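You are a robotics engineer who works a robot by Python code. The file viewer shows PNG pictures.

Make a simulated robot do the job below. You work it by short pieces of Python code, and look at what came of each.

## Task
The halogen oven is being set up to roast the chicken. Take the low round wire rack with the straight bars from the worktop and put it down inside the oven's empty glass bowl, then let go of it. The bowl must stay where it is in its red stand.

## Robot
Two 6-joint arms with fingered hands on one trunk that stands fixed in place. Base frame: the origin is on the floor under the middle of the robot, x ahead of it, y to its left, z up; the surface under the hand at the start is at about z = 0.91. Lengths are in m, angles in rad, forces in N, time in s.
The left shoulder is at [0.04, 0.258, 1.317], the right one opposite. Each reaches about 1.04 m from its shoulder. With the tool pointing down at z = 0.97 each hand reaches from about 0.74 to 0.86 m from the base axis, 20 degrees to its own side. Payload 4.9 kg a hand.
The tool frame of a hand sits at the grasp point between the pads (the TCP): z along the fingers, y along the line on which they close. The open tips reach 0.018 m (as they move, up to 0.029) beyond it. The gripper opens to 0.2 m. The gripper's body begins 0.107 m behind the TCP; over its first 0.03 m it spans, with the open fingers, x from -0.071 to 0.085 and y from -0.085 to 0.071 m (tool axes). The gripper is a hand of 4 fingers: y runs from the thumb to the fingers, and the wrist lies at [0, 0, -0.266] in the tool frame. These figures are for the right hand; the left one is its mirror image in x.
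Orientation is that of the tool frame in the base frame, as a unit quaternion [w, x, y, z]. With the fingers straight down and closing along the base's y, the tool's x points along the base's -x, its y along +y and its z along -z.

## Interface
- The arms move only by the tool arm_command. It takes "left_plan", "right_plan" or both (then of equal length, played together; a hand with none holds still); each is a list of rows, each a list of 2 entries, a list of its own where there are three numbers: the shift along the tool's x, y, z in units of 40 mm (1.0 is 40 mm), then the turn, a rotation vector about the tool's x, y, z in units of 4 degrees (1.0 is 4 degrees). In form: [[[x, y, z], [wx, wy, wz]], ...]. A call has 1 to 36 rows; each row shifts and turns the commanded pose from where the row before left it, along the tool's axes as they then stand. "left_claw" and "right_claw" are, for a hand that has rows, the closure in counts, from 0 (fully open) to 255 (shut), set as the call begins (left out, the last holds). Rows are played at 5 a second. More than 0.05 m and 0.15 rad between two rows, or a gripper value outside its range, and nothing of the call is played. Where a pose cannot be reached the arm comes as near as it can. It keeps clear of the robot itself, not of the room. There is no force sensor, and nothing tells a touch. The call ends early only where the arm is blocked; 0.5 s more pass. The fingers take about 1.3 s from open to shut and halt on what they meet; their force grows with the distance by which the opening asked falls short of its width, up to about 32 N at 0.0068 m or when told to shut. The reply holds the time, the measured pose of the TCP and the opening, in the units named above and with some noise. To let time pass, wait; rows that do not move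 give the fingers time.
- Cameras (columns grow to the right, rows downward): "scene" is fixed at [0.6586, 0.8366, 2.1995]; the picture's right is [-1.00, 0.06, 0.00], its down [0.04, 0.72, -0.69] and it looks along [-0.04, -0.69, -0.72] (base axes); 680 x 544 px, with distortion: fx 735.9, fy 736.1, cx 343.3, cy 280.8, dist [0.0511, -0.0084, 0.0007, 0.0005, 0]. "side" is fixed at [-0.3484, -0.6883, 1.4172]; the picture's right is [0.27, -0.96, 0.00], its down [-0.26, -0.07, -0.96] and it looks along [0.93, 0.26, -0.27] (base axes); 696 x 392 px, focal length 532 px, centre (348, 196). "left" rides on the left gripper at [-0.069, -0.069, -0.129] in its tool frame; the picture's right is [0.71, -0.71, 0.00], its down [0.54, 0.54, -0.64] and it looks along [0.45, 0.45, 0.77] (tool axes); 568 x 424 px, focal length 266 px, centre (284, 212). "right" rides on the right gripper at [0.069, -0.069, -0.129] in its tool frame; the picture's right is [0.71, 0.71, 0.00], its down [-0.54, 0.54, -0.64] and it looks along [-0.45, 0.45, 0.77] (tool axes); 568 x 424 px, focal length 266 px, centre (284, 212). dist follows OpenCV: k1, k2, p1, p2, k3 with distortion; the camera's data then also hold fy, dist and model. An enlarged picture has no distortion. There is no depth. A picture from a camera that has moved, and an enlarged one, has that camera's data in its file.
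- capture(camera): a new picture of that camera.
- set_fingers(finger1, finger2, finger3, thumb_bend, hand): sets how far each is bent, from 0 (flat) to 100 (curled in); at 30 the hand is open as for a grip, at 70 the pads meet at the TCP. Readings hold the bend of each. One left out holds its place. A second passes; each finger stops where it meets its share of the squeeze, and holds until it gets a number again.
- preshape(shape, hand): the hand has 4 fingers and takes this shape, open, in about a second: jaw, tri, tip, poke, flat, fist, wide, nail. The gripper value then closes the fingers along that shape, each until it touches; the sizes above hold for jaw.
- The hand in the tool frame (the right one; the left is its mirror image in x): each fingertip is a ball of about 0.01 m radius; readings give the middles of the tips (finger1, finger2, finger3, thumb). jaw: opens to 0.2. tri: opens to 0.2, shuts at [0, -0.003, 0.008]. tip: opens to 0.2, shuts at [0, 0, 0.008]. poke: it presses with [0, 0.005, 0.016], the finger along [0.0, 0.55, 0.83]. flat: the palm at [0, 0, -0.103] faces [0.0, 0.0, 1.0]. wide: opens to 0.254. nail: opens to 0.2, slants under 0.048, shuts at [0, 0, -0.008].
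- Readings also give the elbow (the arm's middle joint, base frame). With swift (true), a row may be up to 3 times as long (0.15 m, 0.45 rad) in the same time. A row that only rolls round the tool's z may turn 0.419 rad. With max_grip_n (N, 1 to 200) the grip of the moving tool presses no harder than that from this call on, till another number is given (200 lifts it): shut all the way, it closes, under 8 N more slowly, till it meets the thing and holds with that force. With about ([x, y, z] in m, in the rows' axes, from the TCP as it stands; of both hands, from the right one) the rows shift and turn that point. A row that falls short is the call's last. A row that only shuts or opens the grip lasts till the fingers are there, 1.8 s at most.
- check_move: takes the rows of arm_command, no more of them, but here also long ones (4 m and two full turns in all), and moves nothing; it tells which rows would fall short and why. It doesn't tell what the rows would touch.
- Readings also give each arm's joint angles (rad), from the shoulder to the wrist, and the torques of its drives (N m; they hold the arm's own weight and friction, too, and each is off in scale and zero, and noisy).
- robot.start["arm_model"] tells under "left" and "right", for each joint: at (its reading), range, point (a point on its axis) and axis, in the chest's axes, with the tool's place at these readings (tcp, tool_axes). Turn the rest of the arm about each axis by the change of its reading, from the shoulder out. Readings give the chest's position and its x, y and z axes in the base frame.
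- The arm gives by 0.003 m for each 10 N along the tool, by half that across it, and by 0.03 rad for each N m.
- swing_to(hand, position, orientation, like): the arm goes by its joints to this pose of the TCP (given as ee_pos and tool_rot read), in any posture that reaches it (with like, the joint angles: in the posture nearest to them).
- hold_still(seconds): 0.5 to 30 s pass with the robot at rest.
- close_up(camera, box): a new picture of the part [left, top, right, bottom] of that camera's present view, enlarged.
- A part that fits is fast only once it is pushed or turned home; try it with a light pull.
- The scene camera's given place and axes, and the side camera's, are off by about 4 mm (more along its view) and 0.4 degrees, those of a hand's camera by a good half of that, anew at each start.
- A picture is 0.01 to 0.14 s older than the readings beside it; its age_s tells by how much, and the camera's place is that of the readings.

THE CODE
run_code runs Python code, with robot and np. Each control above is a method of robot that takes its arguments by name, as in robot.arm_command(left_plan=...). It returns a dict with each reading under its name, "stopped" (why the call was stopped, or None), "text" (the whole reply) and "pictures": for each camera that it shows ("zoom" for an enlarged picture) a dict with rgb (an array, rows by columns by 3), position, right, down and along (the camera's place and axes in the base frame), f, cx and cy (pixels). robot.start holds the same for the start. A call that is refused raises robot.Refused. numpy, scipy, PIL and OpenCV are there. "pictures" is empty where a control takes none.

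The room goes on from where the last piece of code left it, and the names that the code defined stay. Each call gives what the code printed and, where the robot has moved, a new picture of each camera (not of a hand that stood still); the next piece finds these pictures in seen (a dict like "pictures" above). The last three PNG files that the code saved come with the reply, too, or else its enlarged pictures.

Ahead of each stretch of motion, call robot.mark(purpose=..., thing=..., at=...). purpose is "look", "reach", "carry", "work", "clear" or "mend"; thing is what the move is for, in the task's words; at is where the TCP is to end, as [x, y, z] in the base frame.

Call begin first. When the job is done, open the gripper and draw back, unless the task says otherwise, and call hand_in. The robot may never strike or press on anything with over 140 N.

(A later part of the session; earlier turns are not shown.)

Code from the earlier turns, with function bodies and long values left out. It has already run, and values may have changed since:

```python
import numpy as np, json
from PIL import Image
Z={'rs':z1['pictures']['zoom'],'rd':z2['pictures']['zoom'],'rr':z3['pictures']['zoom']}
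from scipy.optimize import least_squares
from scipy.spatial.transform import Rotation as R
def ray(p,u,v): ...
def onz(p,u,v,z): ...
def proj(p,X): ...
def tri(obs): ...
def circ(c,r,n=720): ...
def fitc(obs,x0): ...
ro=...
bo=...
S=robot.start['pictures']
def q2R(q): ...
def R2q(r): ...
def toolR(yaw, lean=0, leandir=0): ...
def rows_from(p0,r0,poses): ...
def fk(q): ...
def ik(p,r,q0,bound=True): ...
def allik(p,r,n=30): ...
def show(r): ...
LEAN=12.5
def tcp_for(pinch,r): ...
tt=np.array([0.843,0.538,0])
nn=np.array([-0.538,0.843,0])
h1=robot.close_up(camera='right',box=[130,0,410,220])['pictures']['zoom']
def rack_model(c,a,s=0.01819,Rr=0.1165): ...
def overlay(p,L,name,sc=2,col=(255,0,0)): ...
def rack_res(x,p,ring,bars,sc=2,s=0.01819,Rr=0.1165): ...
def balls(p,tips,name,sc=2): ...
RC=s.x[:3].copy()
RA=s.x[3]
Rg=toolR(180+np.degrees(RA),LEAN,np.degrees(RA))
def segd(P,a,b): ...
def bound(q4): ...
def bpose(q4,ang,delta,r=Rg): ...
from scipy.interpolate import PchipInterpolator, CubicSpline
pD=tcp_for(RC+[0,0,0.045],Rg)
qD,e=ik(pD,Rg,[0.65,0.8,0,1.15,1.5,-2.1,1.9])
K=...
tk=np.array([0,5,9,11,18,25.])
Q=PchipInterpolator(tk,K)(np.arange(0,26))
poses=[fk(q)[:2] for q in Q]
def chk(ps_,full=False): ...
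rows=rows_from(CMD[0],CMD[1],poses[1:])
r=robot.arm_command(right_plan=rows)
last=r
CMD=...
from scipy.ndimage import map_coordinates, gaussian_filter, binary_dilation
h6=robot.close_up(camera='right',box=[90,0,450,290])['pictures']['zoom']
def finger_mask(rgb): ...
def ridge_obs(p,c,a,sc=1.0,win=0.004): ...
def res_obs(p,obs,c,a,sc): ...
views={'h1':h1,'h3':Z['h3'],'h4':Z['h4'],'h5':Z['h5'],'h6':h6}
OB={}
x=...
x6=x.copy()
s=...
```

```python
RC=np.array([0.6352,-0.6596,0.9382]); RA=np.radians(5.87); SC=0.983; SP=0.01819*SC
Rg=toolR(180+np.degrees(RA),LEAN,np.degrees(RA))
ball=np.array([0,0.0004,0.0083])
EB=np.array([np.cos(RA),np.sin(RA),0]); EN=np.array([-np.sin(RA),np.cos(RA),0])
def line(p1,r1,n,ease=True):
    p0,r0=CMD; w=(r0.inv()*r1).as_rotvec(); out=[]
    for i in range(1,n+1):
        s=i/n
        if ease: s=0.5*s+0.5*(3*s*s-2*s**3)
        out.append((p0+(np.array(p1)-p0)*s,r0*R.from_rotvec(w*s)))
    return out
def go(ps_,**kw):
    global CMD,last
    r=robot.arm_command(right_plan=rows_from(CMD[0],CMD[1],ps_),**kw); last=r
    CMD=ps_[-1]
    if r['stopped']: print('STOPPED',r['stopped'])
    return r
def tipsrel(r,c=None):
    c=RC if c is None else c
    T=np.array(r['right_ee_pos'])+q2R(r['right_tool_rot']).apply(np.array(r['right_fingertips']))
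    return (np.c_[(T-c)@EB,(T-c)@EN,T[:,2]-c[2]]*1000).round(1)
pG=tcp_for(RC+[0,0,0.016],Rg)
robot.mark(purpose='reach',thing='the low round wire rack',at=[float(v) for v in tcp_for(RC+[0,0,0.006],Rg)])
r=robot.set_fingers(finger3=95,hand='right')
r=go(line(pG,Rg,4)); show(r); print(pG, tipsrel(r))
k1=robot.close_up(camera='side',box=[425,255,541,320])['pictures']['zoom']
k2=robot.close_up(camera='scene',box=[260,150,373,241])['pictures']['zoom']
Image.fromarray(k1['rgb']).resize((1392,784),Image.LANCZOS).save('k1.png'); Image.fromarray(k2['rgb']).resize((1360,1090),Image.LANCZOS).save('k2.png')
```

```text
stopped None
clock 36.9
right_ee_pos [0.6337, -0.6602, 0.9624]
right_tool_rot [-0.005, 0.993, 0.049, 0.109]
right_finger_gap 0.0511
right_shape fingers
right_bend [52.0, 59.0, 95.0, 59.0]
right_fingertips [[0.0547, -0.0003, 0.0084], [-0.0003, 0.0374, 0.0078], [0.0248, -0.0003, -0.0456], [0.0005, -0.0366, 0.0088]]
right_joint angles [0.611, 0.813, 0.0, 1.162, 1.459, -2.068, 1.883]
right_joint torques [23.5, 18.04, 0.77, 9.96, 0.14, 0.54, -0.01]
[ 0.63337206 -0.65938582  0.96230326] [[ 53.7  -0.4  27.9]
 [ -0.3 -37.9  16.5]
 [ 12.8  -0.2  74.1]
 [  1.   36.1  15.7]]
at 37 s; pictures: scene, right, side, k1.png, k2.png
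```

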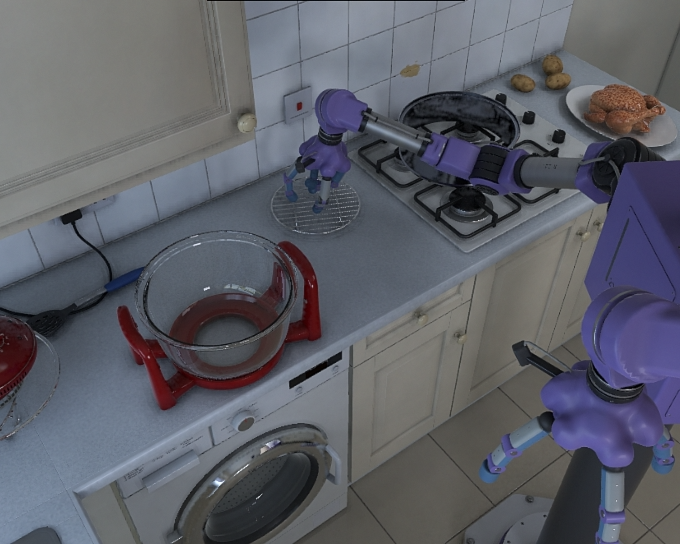

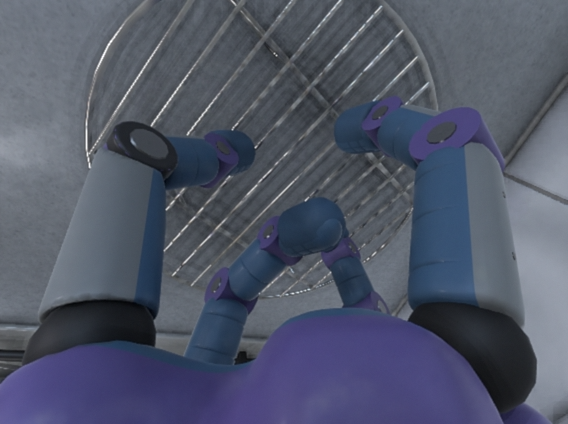

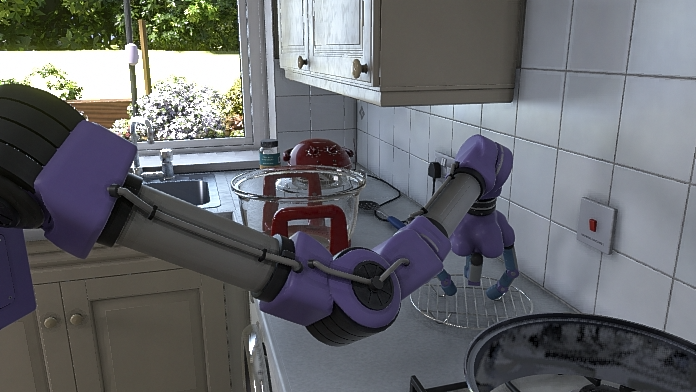

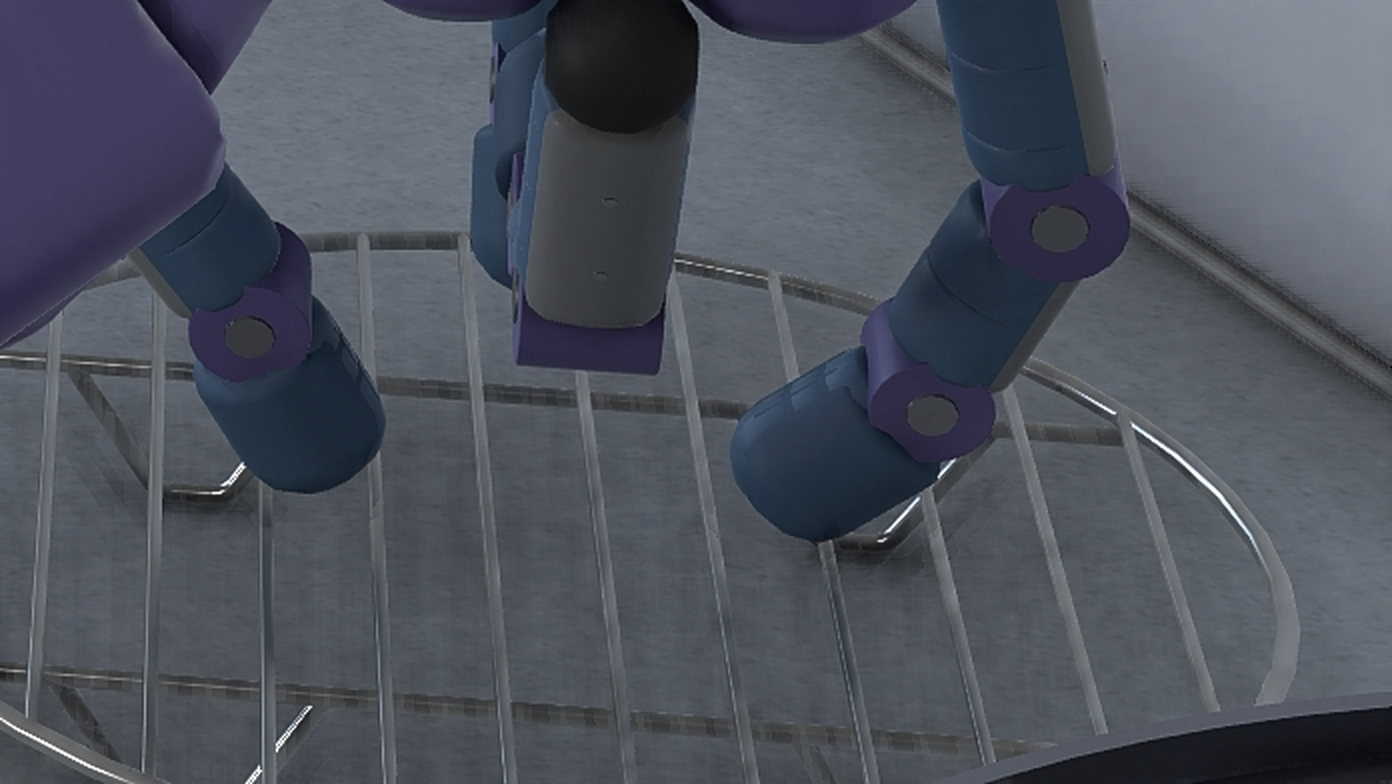

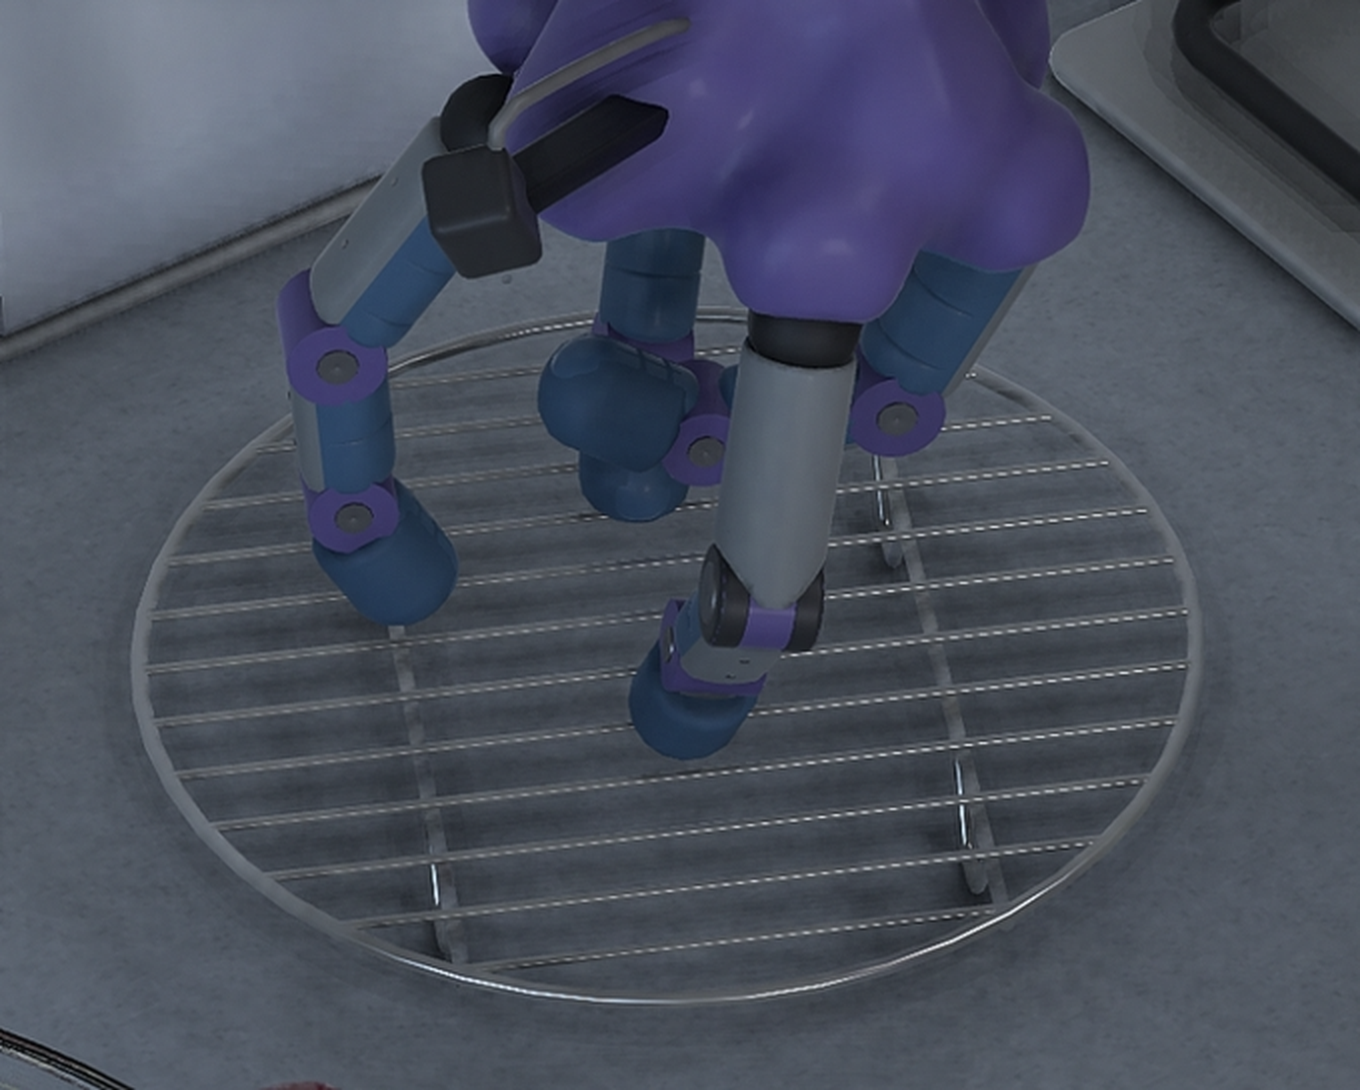

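```python
pS=tcp_for(RC+[0,0,0.004]+EN*0.0009,Rg)
r=go(line(pS,Rg,3)); show(r); print(pS, tipsrel(r))
def sideshot(name='k1.png',box=[425,262,541,327]):
    k=robot.close_up(camera='side',box=box)['pictures']['zoom']
    Image.fromarray(k['rgb']).resize((1392,784),Image.LANCZOS).save(name); return k
k1=sideshot()
```

```text
stopped None
clock 38.0
right_ee_pos [0.6338, -0.6571, 0.9522]
right_tool_rot [-0.005, 0.993, 0.052, 0.11]
right_finger_gap 0.0504
right_shape fingers
right_bend [52.0, 60.0, 95.0, 59.0]
right_fingertips [[0.0547, -0.0003, 0.0084], [0.0, 0.0363, 0.0074], [0.0248, -0.0003, -0.0456], [0.0001, -0.0361, 0.008]]
right_joint angles [0.595, 0.81, 0.0, 1.161, 1.445, -2.039, 1.859]
right_joint torques [20.52, 16.84, -0.13, 7.23, 0.08, 0.14, -0.02]
[ 0.63328002 -0.65849054  0.95030326] [[ 54.1   3.   17.8]
 [  0.6 -33.7   6.8]
 [ 13.1   3.   63.9]
 [  0.6  38.7   6.2]]
at 38 s; pictures: scene, right, side, k1.png
```

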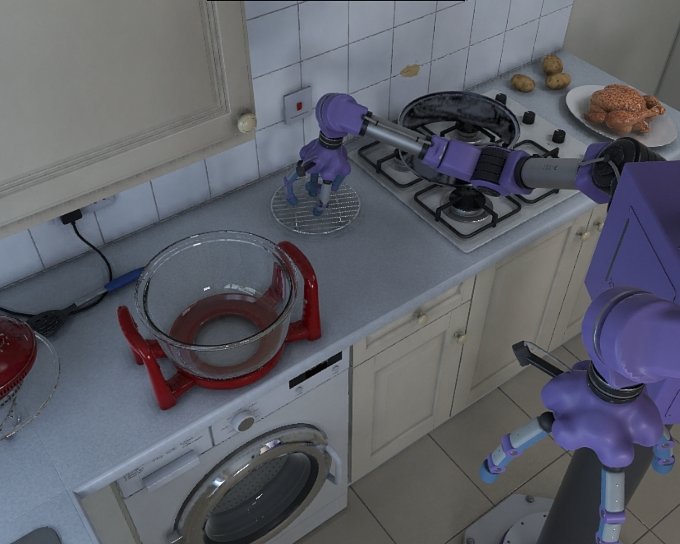

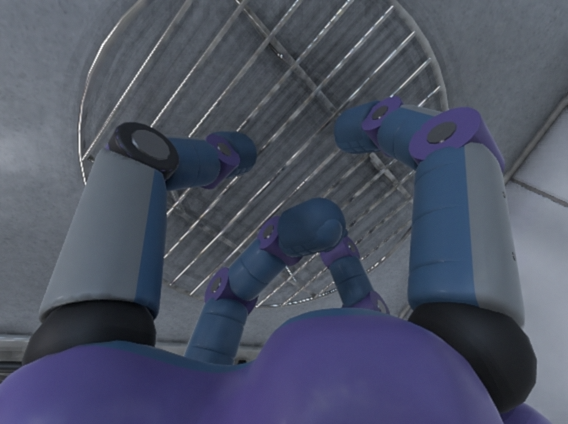

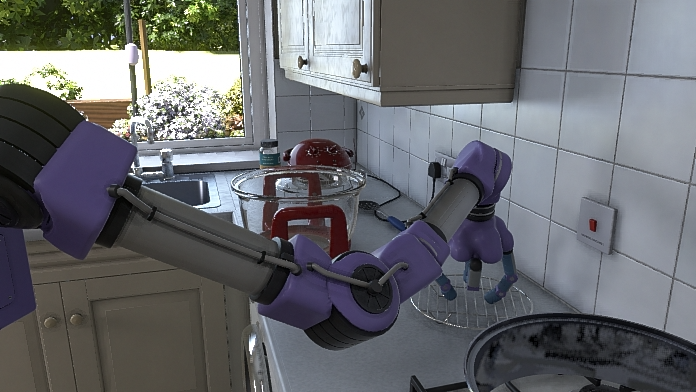

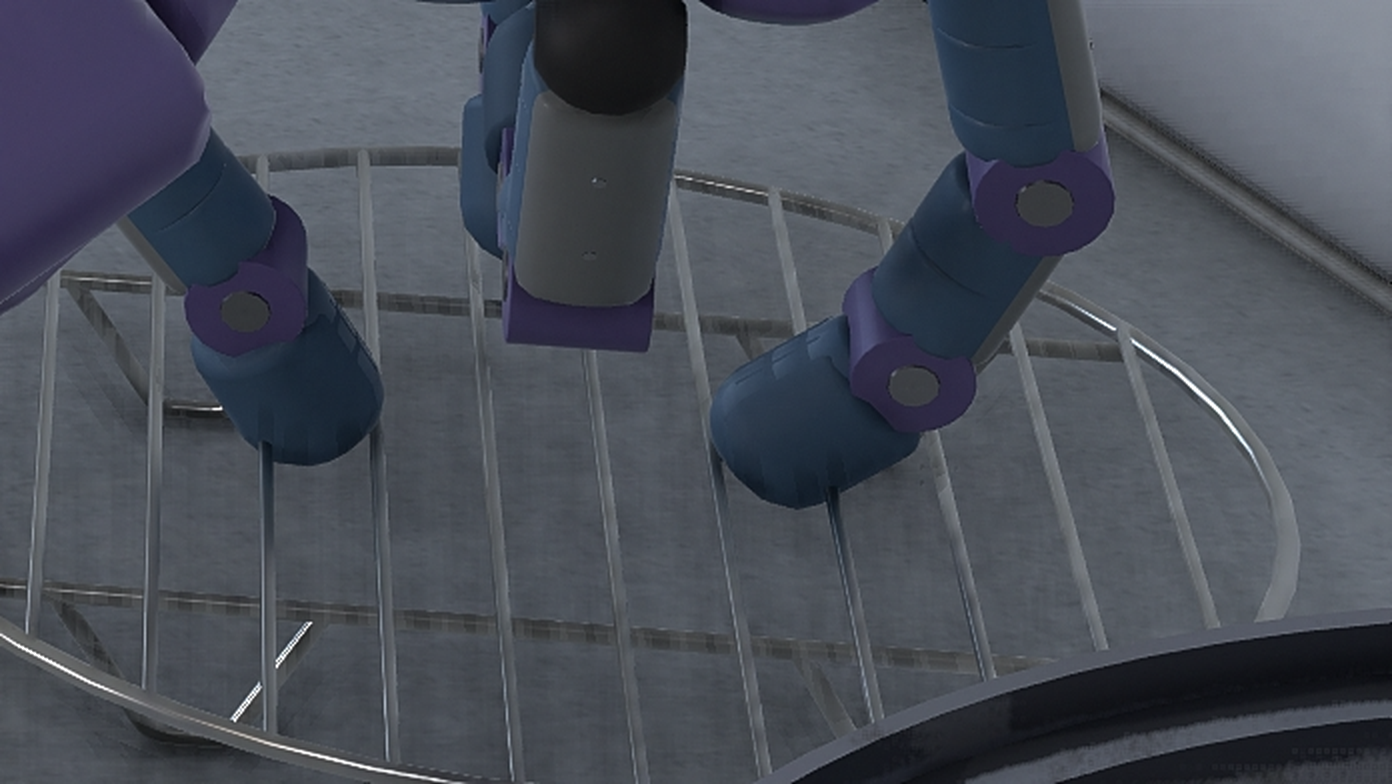

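```python
robot.mark(purpose='reach',thing='the low round wire rack',at=[float(v) for v in pS+[0,0,-0.002]])
r=go(line(pS+[0,0,-0.002],Rg,1)); show(r); print(tipsrel(r))
r=robot.set_fingers(finger2=63,thumb_bend=63,hand='right'); show(r); print(tipsrel(r)); last=r
k1=sideshot()
```

```text
stopped None
clock 38.7
right_ee_pos [0.6338, -0.6571, 0.9521]
right_tool_rot [-0.005, 0.992, 0.053, 0.11]
right_finger_gap 0.0503
right_shape fingers
right_bend [52.0, 60.0, 95.0, 59.0]
right_fingertips [[0.0547, -0.0003, 0.0084], [0.0, 0.0363, 0.0074], [0.0248, -0.0003, -0.0456], [0.0001, -0.0361, 0.008]]
right_joint angles [0.595, 0.808, 0.0, 1.161, 1.443, -2.037, 1.857]
right_joint torques [19.07, 15.25, 0.1, 6.78, 0.0, 0.26, -0.01]
[[ 54.1   3.2  17.7]
 [  0.6 -33.7   6.7]
 [ 13.1   3.1  63.8]
 [  0.6  38.7   6.1]]
stopped None
clock 40.0
right_ee_pos [0.6337, -0.6595, 0.9505]
right_tool_rot [-0.005, 0.993, 0.052, 0.11]
right_finger_gap 0.0478
right_shape fingers
right_bend [52.0, 66.0, 95.0, 61.0]
right_fingertips [[0.0547, -0.0003, 0.0084], [0.0, 0.021, 0.0071], [0.0248, -0.0003, -0.0456], [-0.0001, -0.0309, 0.0081]]
right_joint angles [0.595, 0.808, 0.0, 1.159, 1.44, -2.033, 1.854]
right_joint torques [19.66, 15.27, -0.35, 7.57, 0.28, 0.35, -0.04]
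[[ 53.7   0.7  16.1]
 [  0.1 -20.8   5.4]
 [ 12.7   0.7  62.2]
 [  0.1  31.1   4.3]]
at 40 s; pictures: scene, side, k1.png
```

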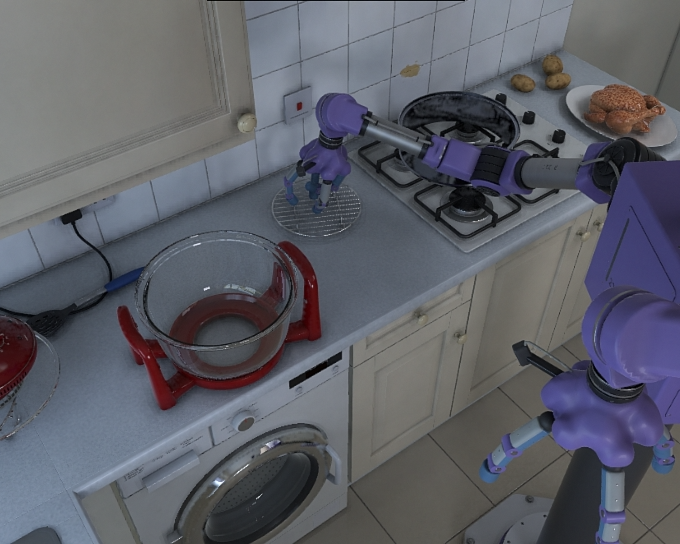

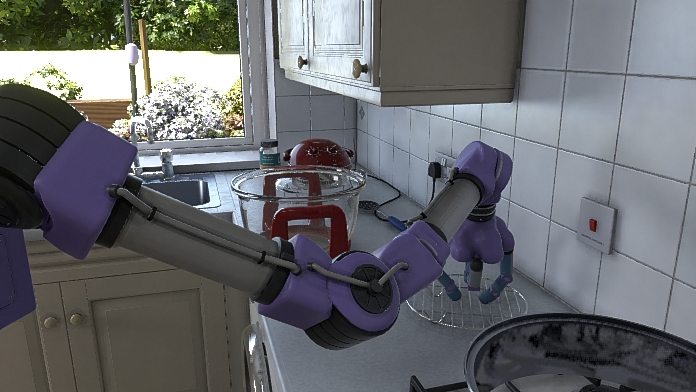

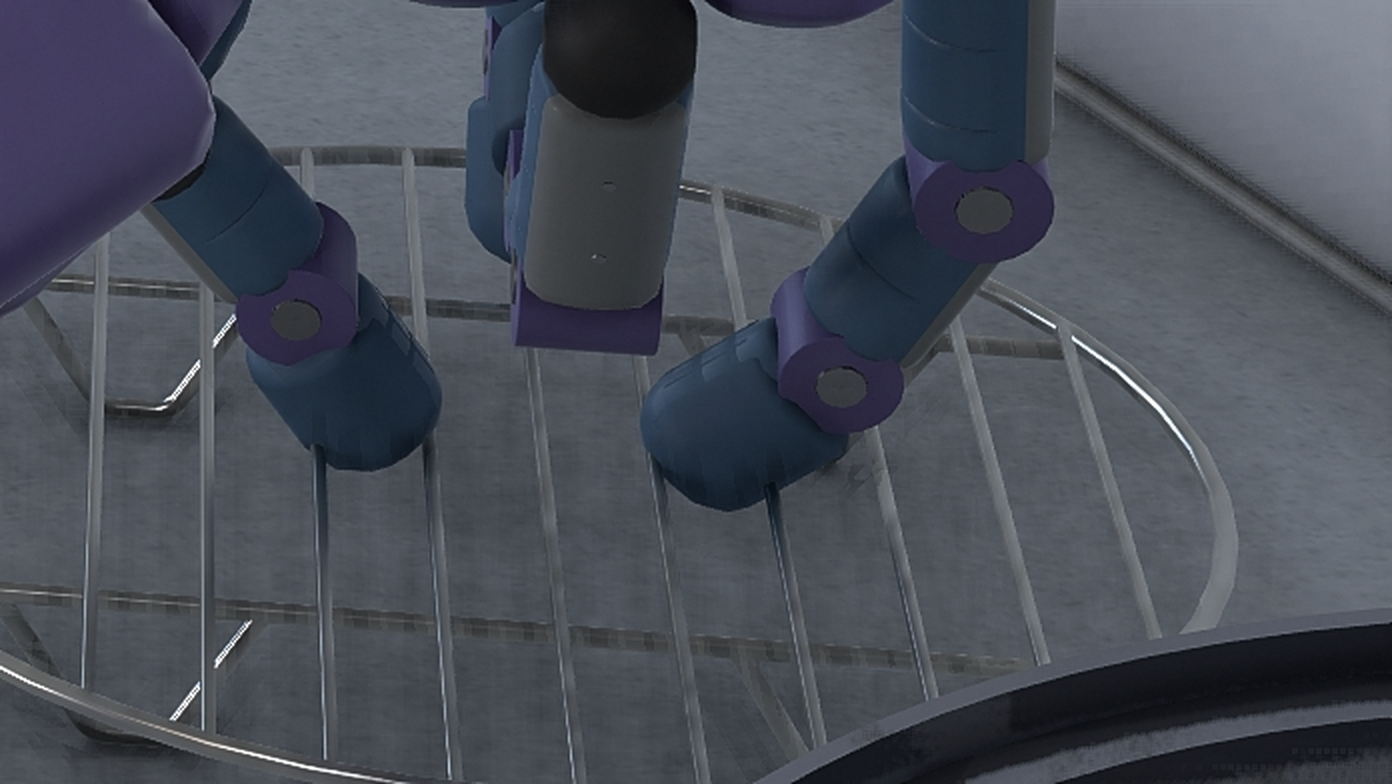

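```python
pL=CMD[0]+[0,0,0.015]
robot.mark(purpose='carry',thing='the low round wire rack',at=[float(v) for v in pL])
r=go(line(pL,Rg,5)); show(r); print(tipsrel(r))
k1=sideshot()
```

```text
stopped None
clock 41.4
right_ee_pos [0.6326, -0.6588, 0.9639]
right_tool_rot [-0.006, 0.993, 0.053, 0.109]
right_finger_gap 0.0462
right_shape fingers
right_bend [52.0, 68.0, 95.0, 63.0]
right_fingertips [[0.0547, -0.0003, 0.0084], [-0.0013, 0.017, 0.0043], [0.0248, -0.0003, -0.0456], [-0.0002, -0.0272, 0.0083]]
right_joint angles [0.604, 0.817, 0.0, 1.175, 1.468, -2.072, 1.885]
right_joint torques [24.25, 17.84, 0.04, 9.43, 0.13, 0.34, 0.07]
[[ 52.7   1.6  29.4]
 [ -2.8 -15.9  21.2]
 [ 11.8   1.4  75.6]
 [ -1.   28.3  17.6]]
at 41 s; pictures: scene, right, side, k1.png
```

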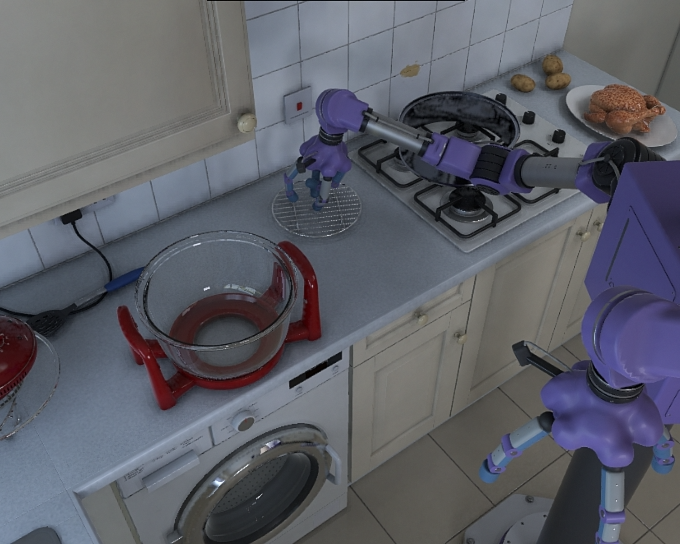

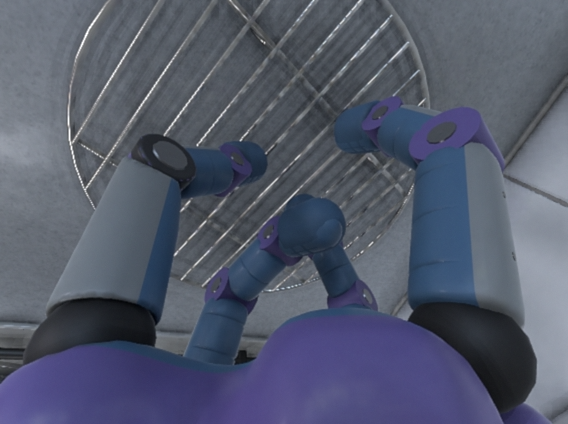

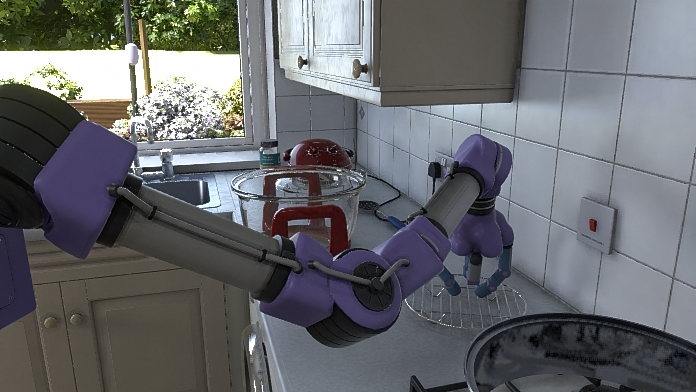

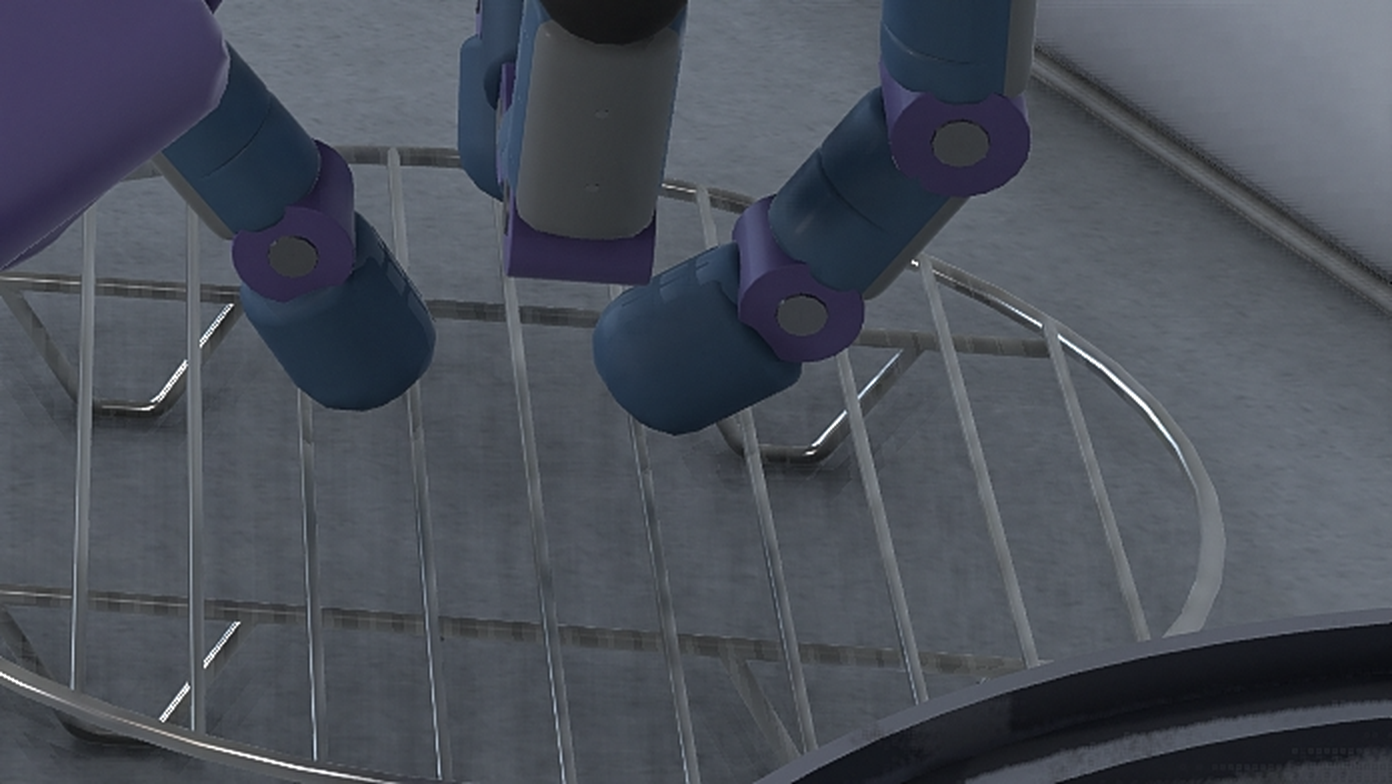

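```python
# correct the fixed cameras by a small rotation so that they agree with the hand camera on the rack's first place
RC0=np.array([0.6345,-0.6594,0.9382])
def corr(p,w):
    Rw=R.from_rotvec(w); q=dict(p)
    for k in ('right','down','along'): q[k]=Rw.apply(p[k])
    return q
def ringres(p,pts,c,Rr):
    return np.array([np.hypot(*(onz(p,u,v,c[2])-c)[:2])-Rr for u,v in pts])
W={}
for key,(p,pts),extra in [('scene',ro[0],None),('side',ro[1],None)]:
    f=lambda w:np.r_[ringres(corr(p,w),pts,RC0+[0,0,-0.0012],0.1146),0.1*np.array(w)]
    s=least_squares(f,[0,0,0.]); W[key]=s.x; print(key,np.degrees(s.x).round(2),s.fun.round(4))
bo2=[(corr(bo[0][0],W['scene']),bo[0][1]),(corr(bo[1][0],W['side']),bo[1][1])]
x,f=fitc(bo2,[.85,-.22,1.1,.16]); print('rim',x.round(4),np.round(f,4))
print('cab',tri([(corr(S['scene'],W['scene']),256,138),(corr(S['side'],W['side']),381,104)]))
print('knob',tri([(corr(S['scene'],W['scene']),247,122),(corr(S['side'],W['side']),357,65)]))
g1=robot.close_up(camera='scene',box=[125,220,320,400])['pictures']['zoom']; Z['bs2']=g1
Image.fromarray(g1['rgb']).resize((1360,1090),Image.LANCZOS).save('k1.png')
Image.fromarray(Z['bd']['rgb'][30:380,100:510]).resize((1230,1050),Image.LANCZOS).save('k2.png')
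```

```text
scene [-0.12 -0.11 -0.57] [ 0.0015  0.0004  0.0016  0.0015  0.0005 -0.0001  0.0005  0.0014  0.0018
  0.0029  0.0007  0.0001 -0.0002 -0.0002 -0.001 ]
side [ 0.22 -0.01 -0.12] [ 0.0015 -0.      0.0012  0.0011 -0.0008  0.0011  0.0008  0.0016  0.0004
  0.0004 -0.     -0.0002]
rim [ 0.8493 -0.2226  1.0976  0.1683] [-0.0016  0.0002 -0.0008  0.0016  0.0004  0.0022 -0.0004  0.003   0.0001
 -0.0027 -0.0006 -0.0012  0.0007 -0.0056  0.0039  0.0051 -0.0043]
cab (array([ 0.75617179, -0.44775607,  1.29989722]), [0.0006, 0.0006])
knob (array([ 0.76615298, -0.39222697,  1.37807374]), [0.0016, 0.0016])
at 41 s; pictures: k1.png, k2.png
```

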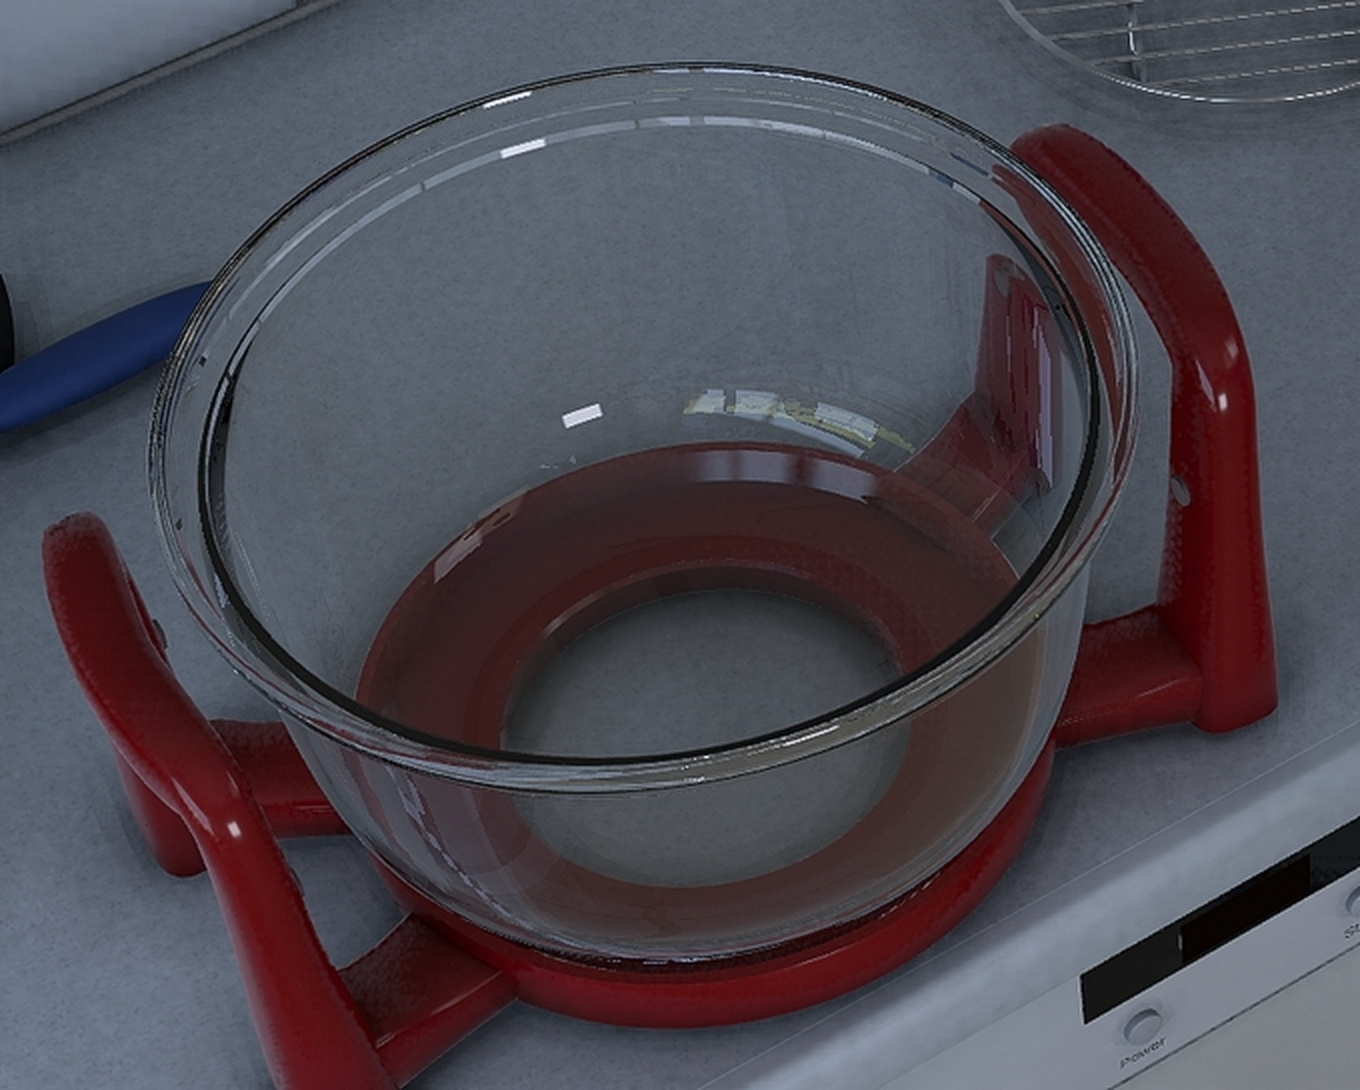

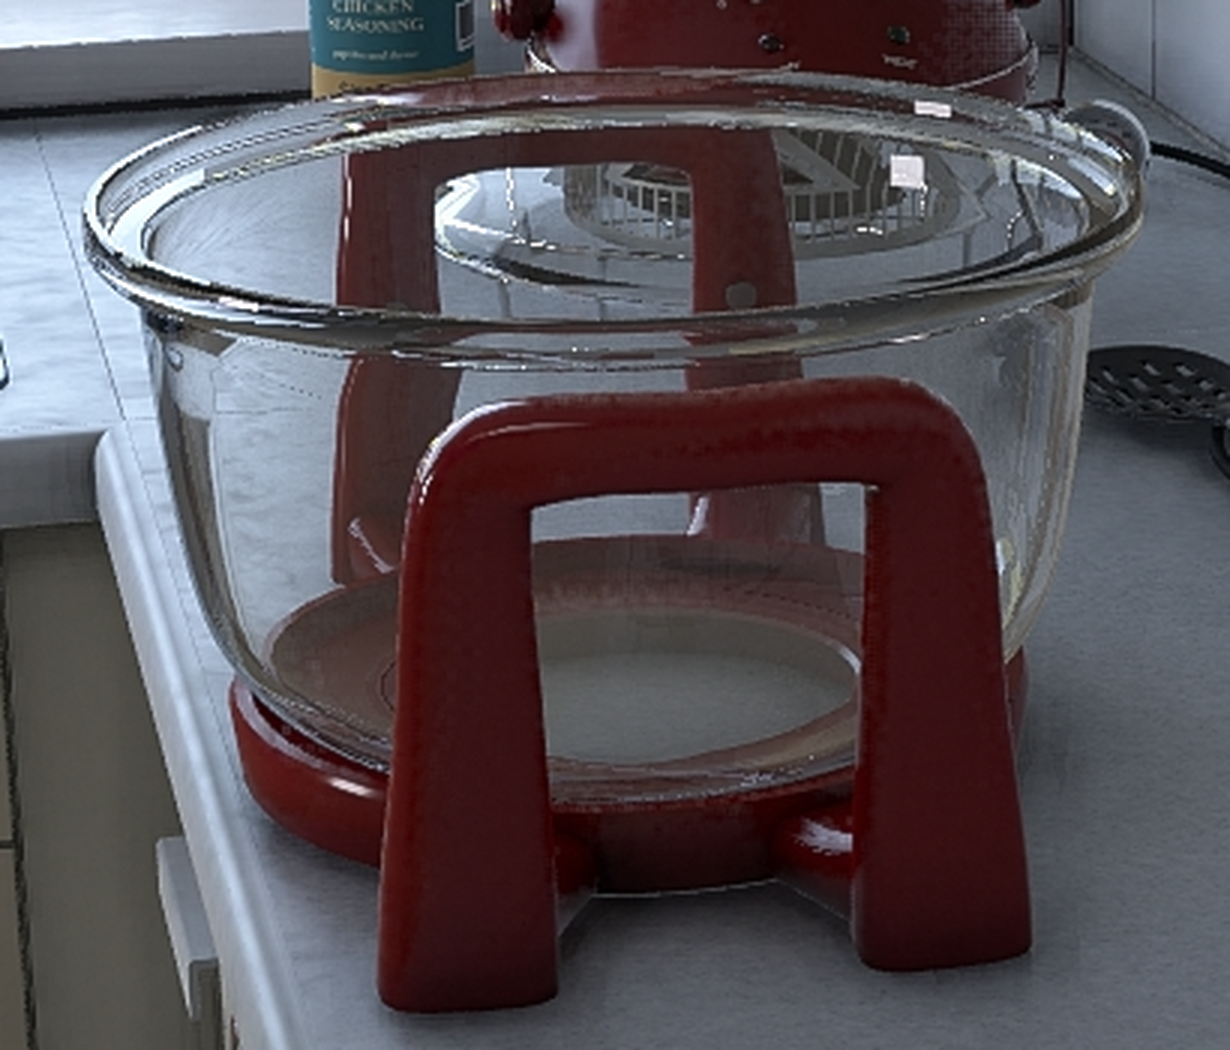

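```python
pd_=corr(Z['bd'],W['side']); ps_=corr(Z['bs2'],W['scene'])
sd=lambda L:[(x/3+100,y/3+30) for x,y in L]; ss=lambda L:[(x/2,y/2) for x,y in L]
Ls=sd([(143,315),(152,390),(165,460),(182,540),(200,595),(225,645),(255,685),(300,725),(345,755)])
Rs=sd([(1092,290),(1087,380),(1078,460),(1066,530),(1050,585),(1030,630),(1010,660)])
Bs=sd([(560,805),(700,803),(800,785)])
Sc=ss([(285,720),(305,770),(335,815),(375,860),(440,910),(520,948),(600,965),(680,968),(780,955),(880,915),(960,860),(1020,790),(1055,730),(1078,660),(1090,570)])
# rim outline (outer edge) in both
rimS=ss([(147,470),(165,370),(215,275),(330,170),(480,95),(700,62),(900,92),(1030,165),(1110,265),(1139,380),(1120,500),(170,570)])
rimD=sd([(84,235),(1143,205),(640,70),(330,100),(950,85),(130,170)])
x,f=fitc([(ps_,rimS),(pd_,rimD)],[.85,-.22,1.1,.16]); print(x.round(4),f.round(4))
inner=ss([(222,470),(240,370),(330,250),(520,155),(700,125),(900,165),(1030,265),(1088,400),(1060,510),(940,650),(780,730),(620,755),(450,740),(300,660),(235,560)])
for z in (1.08,1.09,1.10):
    xx,ff=fitc([(ps_,inner)],[.85,-.22,z,.15]) if False else (None,None)
    P=np.array([onz(ps_,u,v,z) for u,v in inner]); s=least_squares(lambda x:np.hypot(P[:,0]-x[0],P[:,1]-x[1])-x[2],[.85,-.22,.15]); print('inner',z,s.x.round(4),np.abs(s.fun).max().round(4))
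BC=x[:2]
zs=np.arange(0.93,1.09,0.01)
def env(p,pts,c):
    return np.array([min(np.hypot(*(onz(p,u,v,z)[:2]-c)) for u,v in pts) for z in zs])
print(zs.round(2)); print('L',env(pd_,Ls,BC).round(3)); print('R',env(pd_,Rs,BC).round(3)); print('B',env(pd_,Bs,BC).round(3)); print('S',env(ps_,Sc,BC).round(3))
hole=ss([(502,740),(530,660),(620,590),(730,565),(850,595),(905,680),(905,770),(820,855),(680,888),(560,855)])
for z in (0.92,0.93,0.94):
    P=np.array([onz(ps_,u,v,z) for u,v in hole]); s=least_squares(lambda x:np.hypot(P[:,0]-x[0],P[:,1]-x[1])-x[2],[.85,-.22,.07]); print('hole',z,s.x.round(4))
print('handle top',tri([(ps_,1225/2,345/2),(pd_,)+sd([(440,440)])[0]]),tri([(ps_,1045/2,130/2),(pd_,)+sd([(930,395)])[0]]))
print('handle foot',tri([(ps_,1277/2,708/2),(pd_,)+sd([(382,1003)])[0]]))
```

```text
[ 0.8499 -0.2247  1.0991  0.1669] [ 0.     -0.0009 -0.0003 -0.0008  0.0001 -0.0017 -0.0004 -0.0009 -0.0009
  0.0005  0.0042  0.0007  0.0028 -0.0013  0.     -0.0023  0.0062 -0.005 ]
inner 1.08 [ 0.8502 -0.2282  0.148 ] 0.0025
inner 1.09 [ 0.8485 -0.2186  0.1467] 0.0025
inner 1.1 [ 0.8468 -0.2091  0.1453] 0.0025
[0.93 0.94 0.95 0.96 0.97 0.98 0.99 1.   1.01 1.02 1.03 1.04 1.05 1.06
 1.07 1.08 1.09]
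L [0.106 0.117 0.127 0.133 0.139 0.141 0.144 0.146 0.15  0.148 0.153 0.15
 0.153 0.153 0.152 0.16  0.176]
R [0.123 0.121 0.125 0.131 0.135 0.14  0.141 0.145 0.143 0.148 0.147 0.147
 0.155 0.149 0.149 0.158 0.174]
B [0.103 0.125 0.148 0.171 0.194 0.218 0.242 0.266 0.29  0.314 0.338 0.363
 0.387 0.411 0.435 0.46  0.484]
S [0.118 0.125 0.133 0.137 0.141 0.143 0.144 0.145 0.146 0.147 0.149 0.152
 0.154 0.158 0.162 0.166 0.17 ]
hole 0.92 [ 0.8494 -0.2253  0.0765]
hole 0.93 [ 0.8479 -0.217   0.0759]
hole 0.94 [ 0.8464 -0.2087  0.0753]
handle top (array([ 0.65118203, -0.24822964,  1.07874384]), [0.0031, 0.0031]) (array([ 0.71441443, -0.36564197,  1.07981643]), [0.0004, 0.0004])
handle foot (array([ 0.63994686, -0.22523817,  0.91156877]), [0.0005, 0.0005])
at 41 s; pictures: none, as the robot has not moved
```

```python
def fit_rack(p,c,a,fixz=True,its=4,win=0.004):
    x=np.r_[c,a]
    for it in range(its):
        ob=ridge_obs(p,x[:3],x[3],SC,win)
        f=lambda y:np.r_[res_obs(p,ob,y[:3],y[3],SC),(y[2]-c[2])*(30 if fixz else 0)]
        s=least_squares(f,x,loss='soft_l1',f_scale=0.0005); x=s.x
    return x,len(ob),np.median(np.abs(s.fun))
h7=robot.close_up(camera='right',box=[60,0,440,310])['pictures']['zoom']
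x,n,m=fit_rack(h7,RC+EN*0.0115,RA); print(x.round(4),np.degrees(x[3]),n,m)
x,n,m=fit_rack(h7,x[:3],x[3],False); print(x.round(4),np.degrees(x[3]),n,m)
overlay(h7,rack_model(x[:3],x[3],SP,0.1146),'o1.png')
BC=np.array([0.849,-0.222]); CAB=np.array([0.756,-0.448,1.30]); KNOB=np.array([0.766,-0.392,1.378])
def cabdist(P):
    d=np.array([max(CAB@tt-P@tt,0),max(P@nn-CAB@nn,0),max(CAB[2]-P[2],0)])
    return min(np.linalg.norm(d),np.linalg.norm(P-KNOB)-0.02)
ball=np.array([0,0,0.008])
for pp,ln in [((0.66,-0.56,1.08),14),((0.70,-0.47,1.15),20),((0.73,-0.42,1.165),24),((0.765,-0.37,1.165),25),((0.80,-0.30,1.165),22),((0.835,-0.24,1.16),15),((0.845,-0.222,1.13),11),((0.847,-0.222,0.97),9.5)]:
    Rr=toolR(276,ln,6); q,e=ik(tcp_for(pp,Rr),Rr,[0.9,0.4,0,1.2,1.4,-2.4,0.6]); w=fk(q)[2]
    print(pp,ln,q.round(2),round(e,4),'wrist',w[5].round(3),'gap',round(cabdist(w[5])-0.06,3),'elbow',w[3].round(2))
```

```text
[ 0.63   -0.6485  0.9382  0.1128] 6.460747539625669 87 0.00032021035047790063
[ 0.63   -0.6485  0.938   0.1126] 6.451002465084479 87 0.00030302063630789373
(0.66, -0.56, 1.08) 14 [ 0.77  0.7   0.    1.38  1.7  -2.56  0.81] 0.0 wrist [ 0.594 -0.567  1.346] gap 0.14 elbow [ 0.26 -0.5   1.14]
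(0.7, -0.47, 1.15) 20 [ 0.9   0.52  0.    1.47  1.73 -2.76  1.06] 0.0 wrist [ 0.607 -0.48   1.407] gap 0.092 elbow [ 0.31 -0.44  1.14]
(0.73, -0.42, 1.165) 24 [ 0.93  0.4   0.    1.48  1.55 -2.67  1.  ] 0.0 wrist [ 0.619 -0.432  1.415] gap 0.076 elbow [ 0.33 -0.4   1.14]
(0.765, -0.37, 1.165) 25 [ 0.98  0.27  0.    1.41  1.33 -2.56  0.91] 0.0 wrist [ 0.65  -0.382  1.413] gap 0.042 elbow [ 0.36 -0.36  1.14]
(0.8, -0.3, 1.165) 22 [ 1.09  0.1   0.    1.22  1.11 -2.51  0.87] 0.0 wrist [ 0.698 -0.311  1.419] gap 0.034 elbow [ 0.38 -0.29  1.17]
(0.835, -0.24, 1.16) 15 [ 1.3  -0.02  0.    0.82  0.9  -2.35  0.79] 0.0 wrist [ 0.765 -0.247  1.424] gap 0.072 elbow [ 0.41 -0.25  1.25]
(0.845, -0.222, 1.13) 11 [ 1.39 -0.04  0.    0.56  0.78 -2.19  0.71] 0.0 wrist [ 0.793 -0.227  1.399] gap 0.088 elbow [ 0.41 -0.24  1.28]
(0.847, -0.222, 0.97) 9.5 [ 1.25 -0.04  0.    0.42  0.57 -1.82  0.51] 0.0 wrist [ 0.802 -0.227  1.24 ] gap 0.113 elbow [ 0.4  -0.24  1.23]
at 41 s; pictures: o1.png
```

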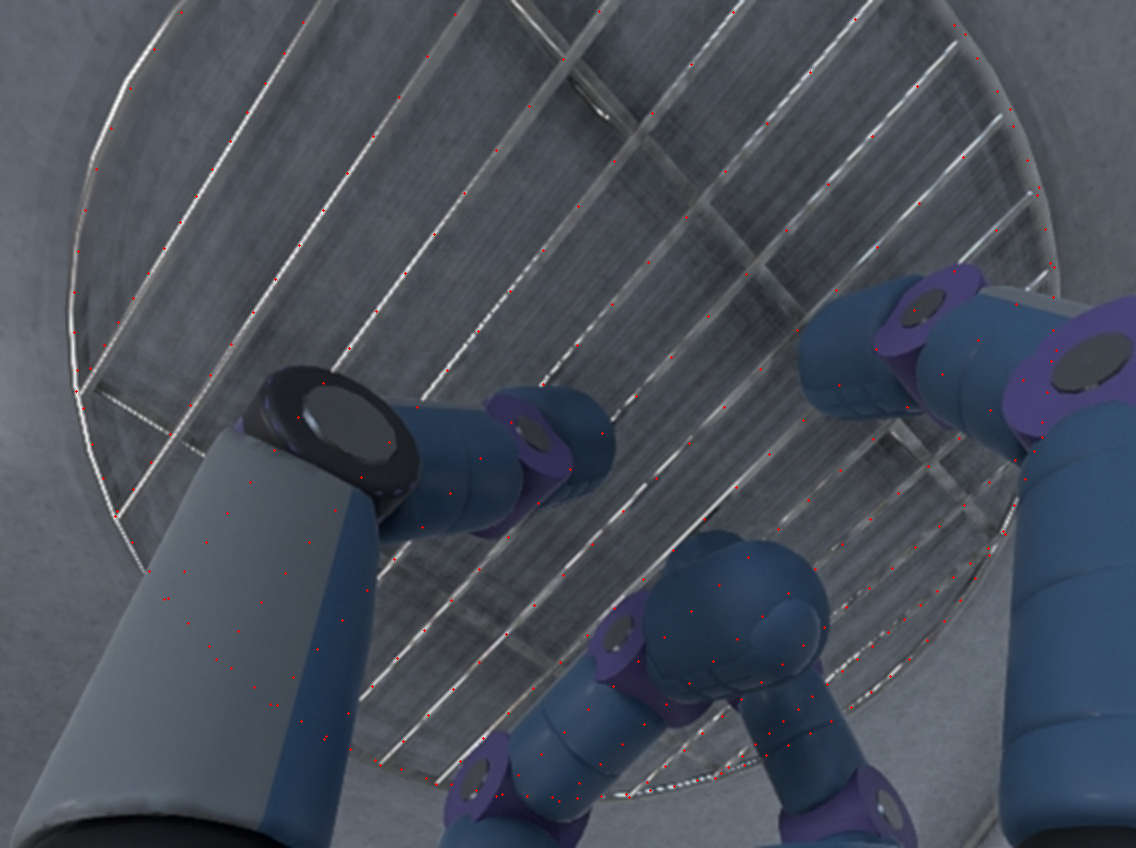

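```python
RC=np.array([0.6308,-0.6491,0.9382]); RA=np.radians(6.45)
EB=np.array([np.cos(RA),np.sin(RA),0]); EN=np.array([-np.sin(RA),np.cos(RA),0])
LEAN=9.0
Rg=toolR(270+np.degrees(RA),LEAN,np.degrees(RA))
pG=tcp_for(RC+[0,0,0.019],Rg)
robot.mark(purpose='mend',thing='the low round wire rack',at=[float(v) for v in pG])
r=robot.set_fingers(finger1=59.4,finger2=48,finger3=59.4,hand='right')
L=line(pG,Rg,14)
L=[(p+[0,0,0.012*np.sin(np.pi*(i+1)/14)**0.6 if i<13 else 0],r_) for i,(p,r_) in enumerate(L)]
rows=rows_from(CMD[0],CMD[1],L); print(max(np.radians(np.linalg.norm(x[1])*4) for x in rows))
r=go(L); show(r)
r=robot.set_fingers(thumb_bend=88,hand='right'); show(r); last=r; print(tipsrel(r))
k1=sideshot(box=[420,258,536,323])
h8=robot.close_up(camera='right',box=[60,0,500,330])['pictures']['zoom']
x,n,m=fit_rack(h8,RC,RA); print(x.round(4),np.degrees(x[3]),n,m)
x,n,m=fit_rack(h8,x[:3],x[3],False); print(x.round(4),np.degrees(x[3]),n,m)
```

```text
0.14064416605231095
stopped None
clock 45.9
right_ee_pos [0.6294, -0.6491, 0.9652]
right_tool_rot [0.051, 0.664, 0.744, 0.058]
right_finger_gap 0.0315
right_shape fingers
right_bend [59.0, 48.0, 59.0, 63.0]
right_fingertips [[0.0384, -0.0007, 0.0074], [0.0002, 0.0655, 0.008], [-0.0371, 0.0004, 0.0086], [-0.0002, -0.0272, 0.0083]]
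right_joint angles [0.648, 0.777, 0.0, 1.155, 1.468, -2.19, 0.37]
right_joint torques [24.54, 16.33, 0.38, 9.58, -0.06, 0.28, 0.01]
stopped None
clock 47.2
right_ee_pos [0.6293, -0.6493, 0.9656]
right_tool_rot [0.052, 0.665, 0.743, 0.057]
right_finger_gap 0.0397
right_shape fingers
right_bend [59.0, 48.0, 59.0, 91.0]
right_fingertips [[0.0384, -0.0007, 0.0074], [0.0002, 0.0655, 0.008], [-0.0371, 0.0004, 0.0086], [0.0008, 0.0225, -0.0241]]
right_joint angles [0.648, 0.777, 0.0, 1.155, 1.468, -2.192, 0.374]
right_joint torques [23.17, 17.12, -0.07, 10.3, 0.04, 0.38, -0.08]
[[ -1.   38.4  19.9]
 [ 64.4   0.   29.6]
 [  0.1 -37.1  19. ]
 [ 17.    0.8  54.7]]
[ 0.6346 -0.6481  0.9382  0.1116] 6.394359654263755 92 0.0004299769488692994
[ 0.6343 -0.6485  0.9371  0.1134] 6.498845305329378 91 0.00023515605767188488
at 47 s; pictures: scene, right, side, k1.png
```

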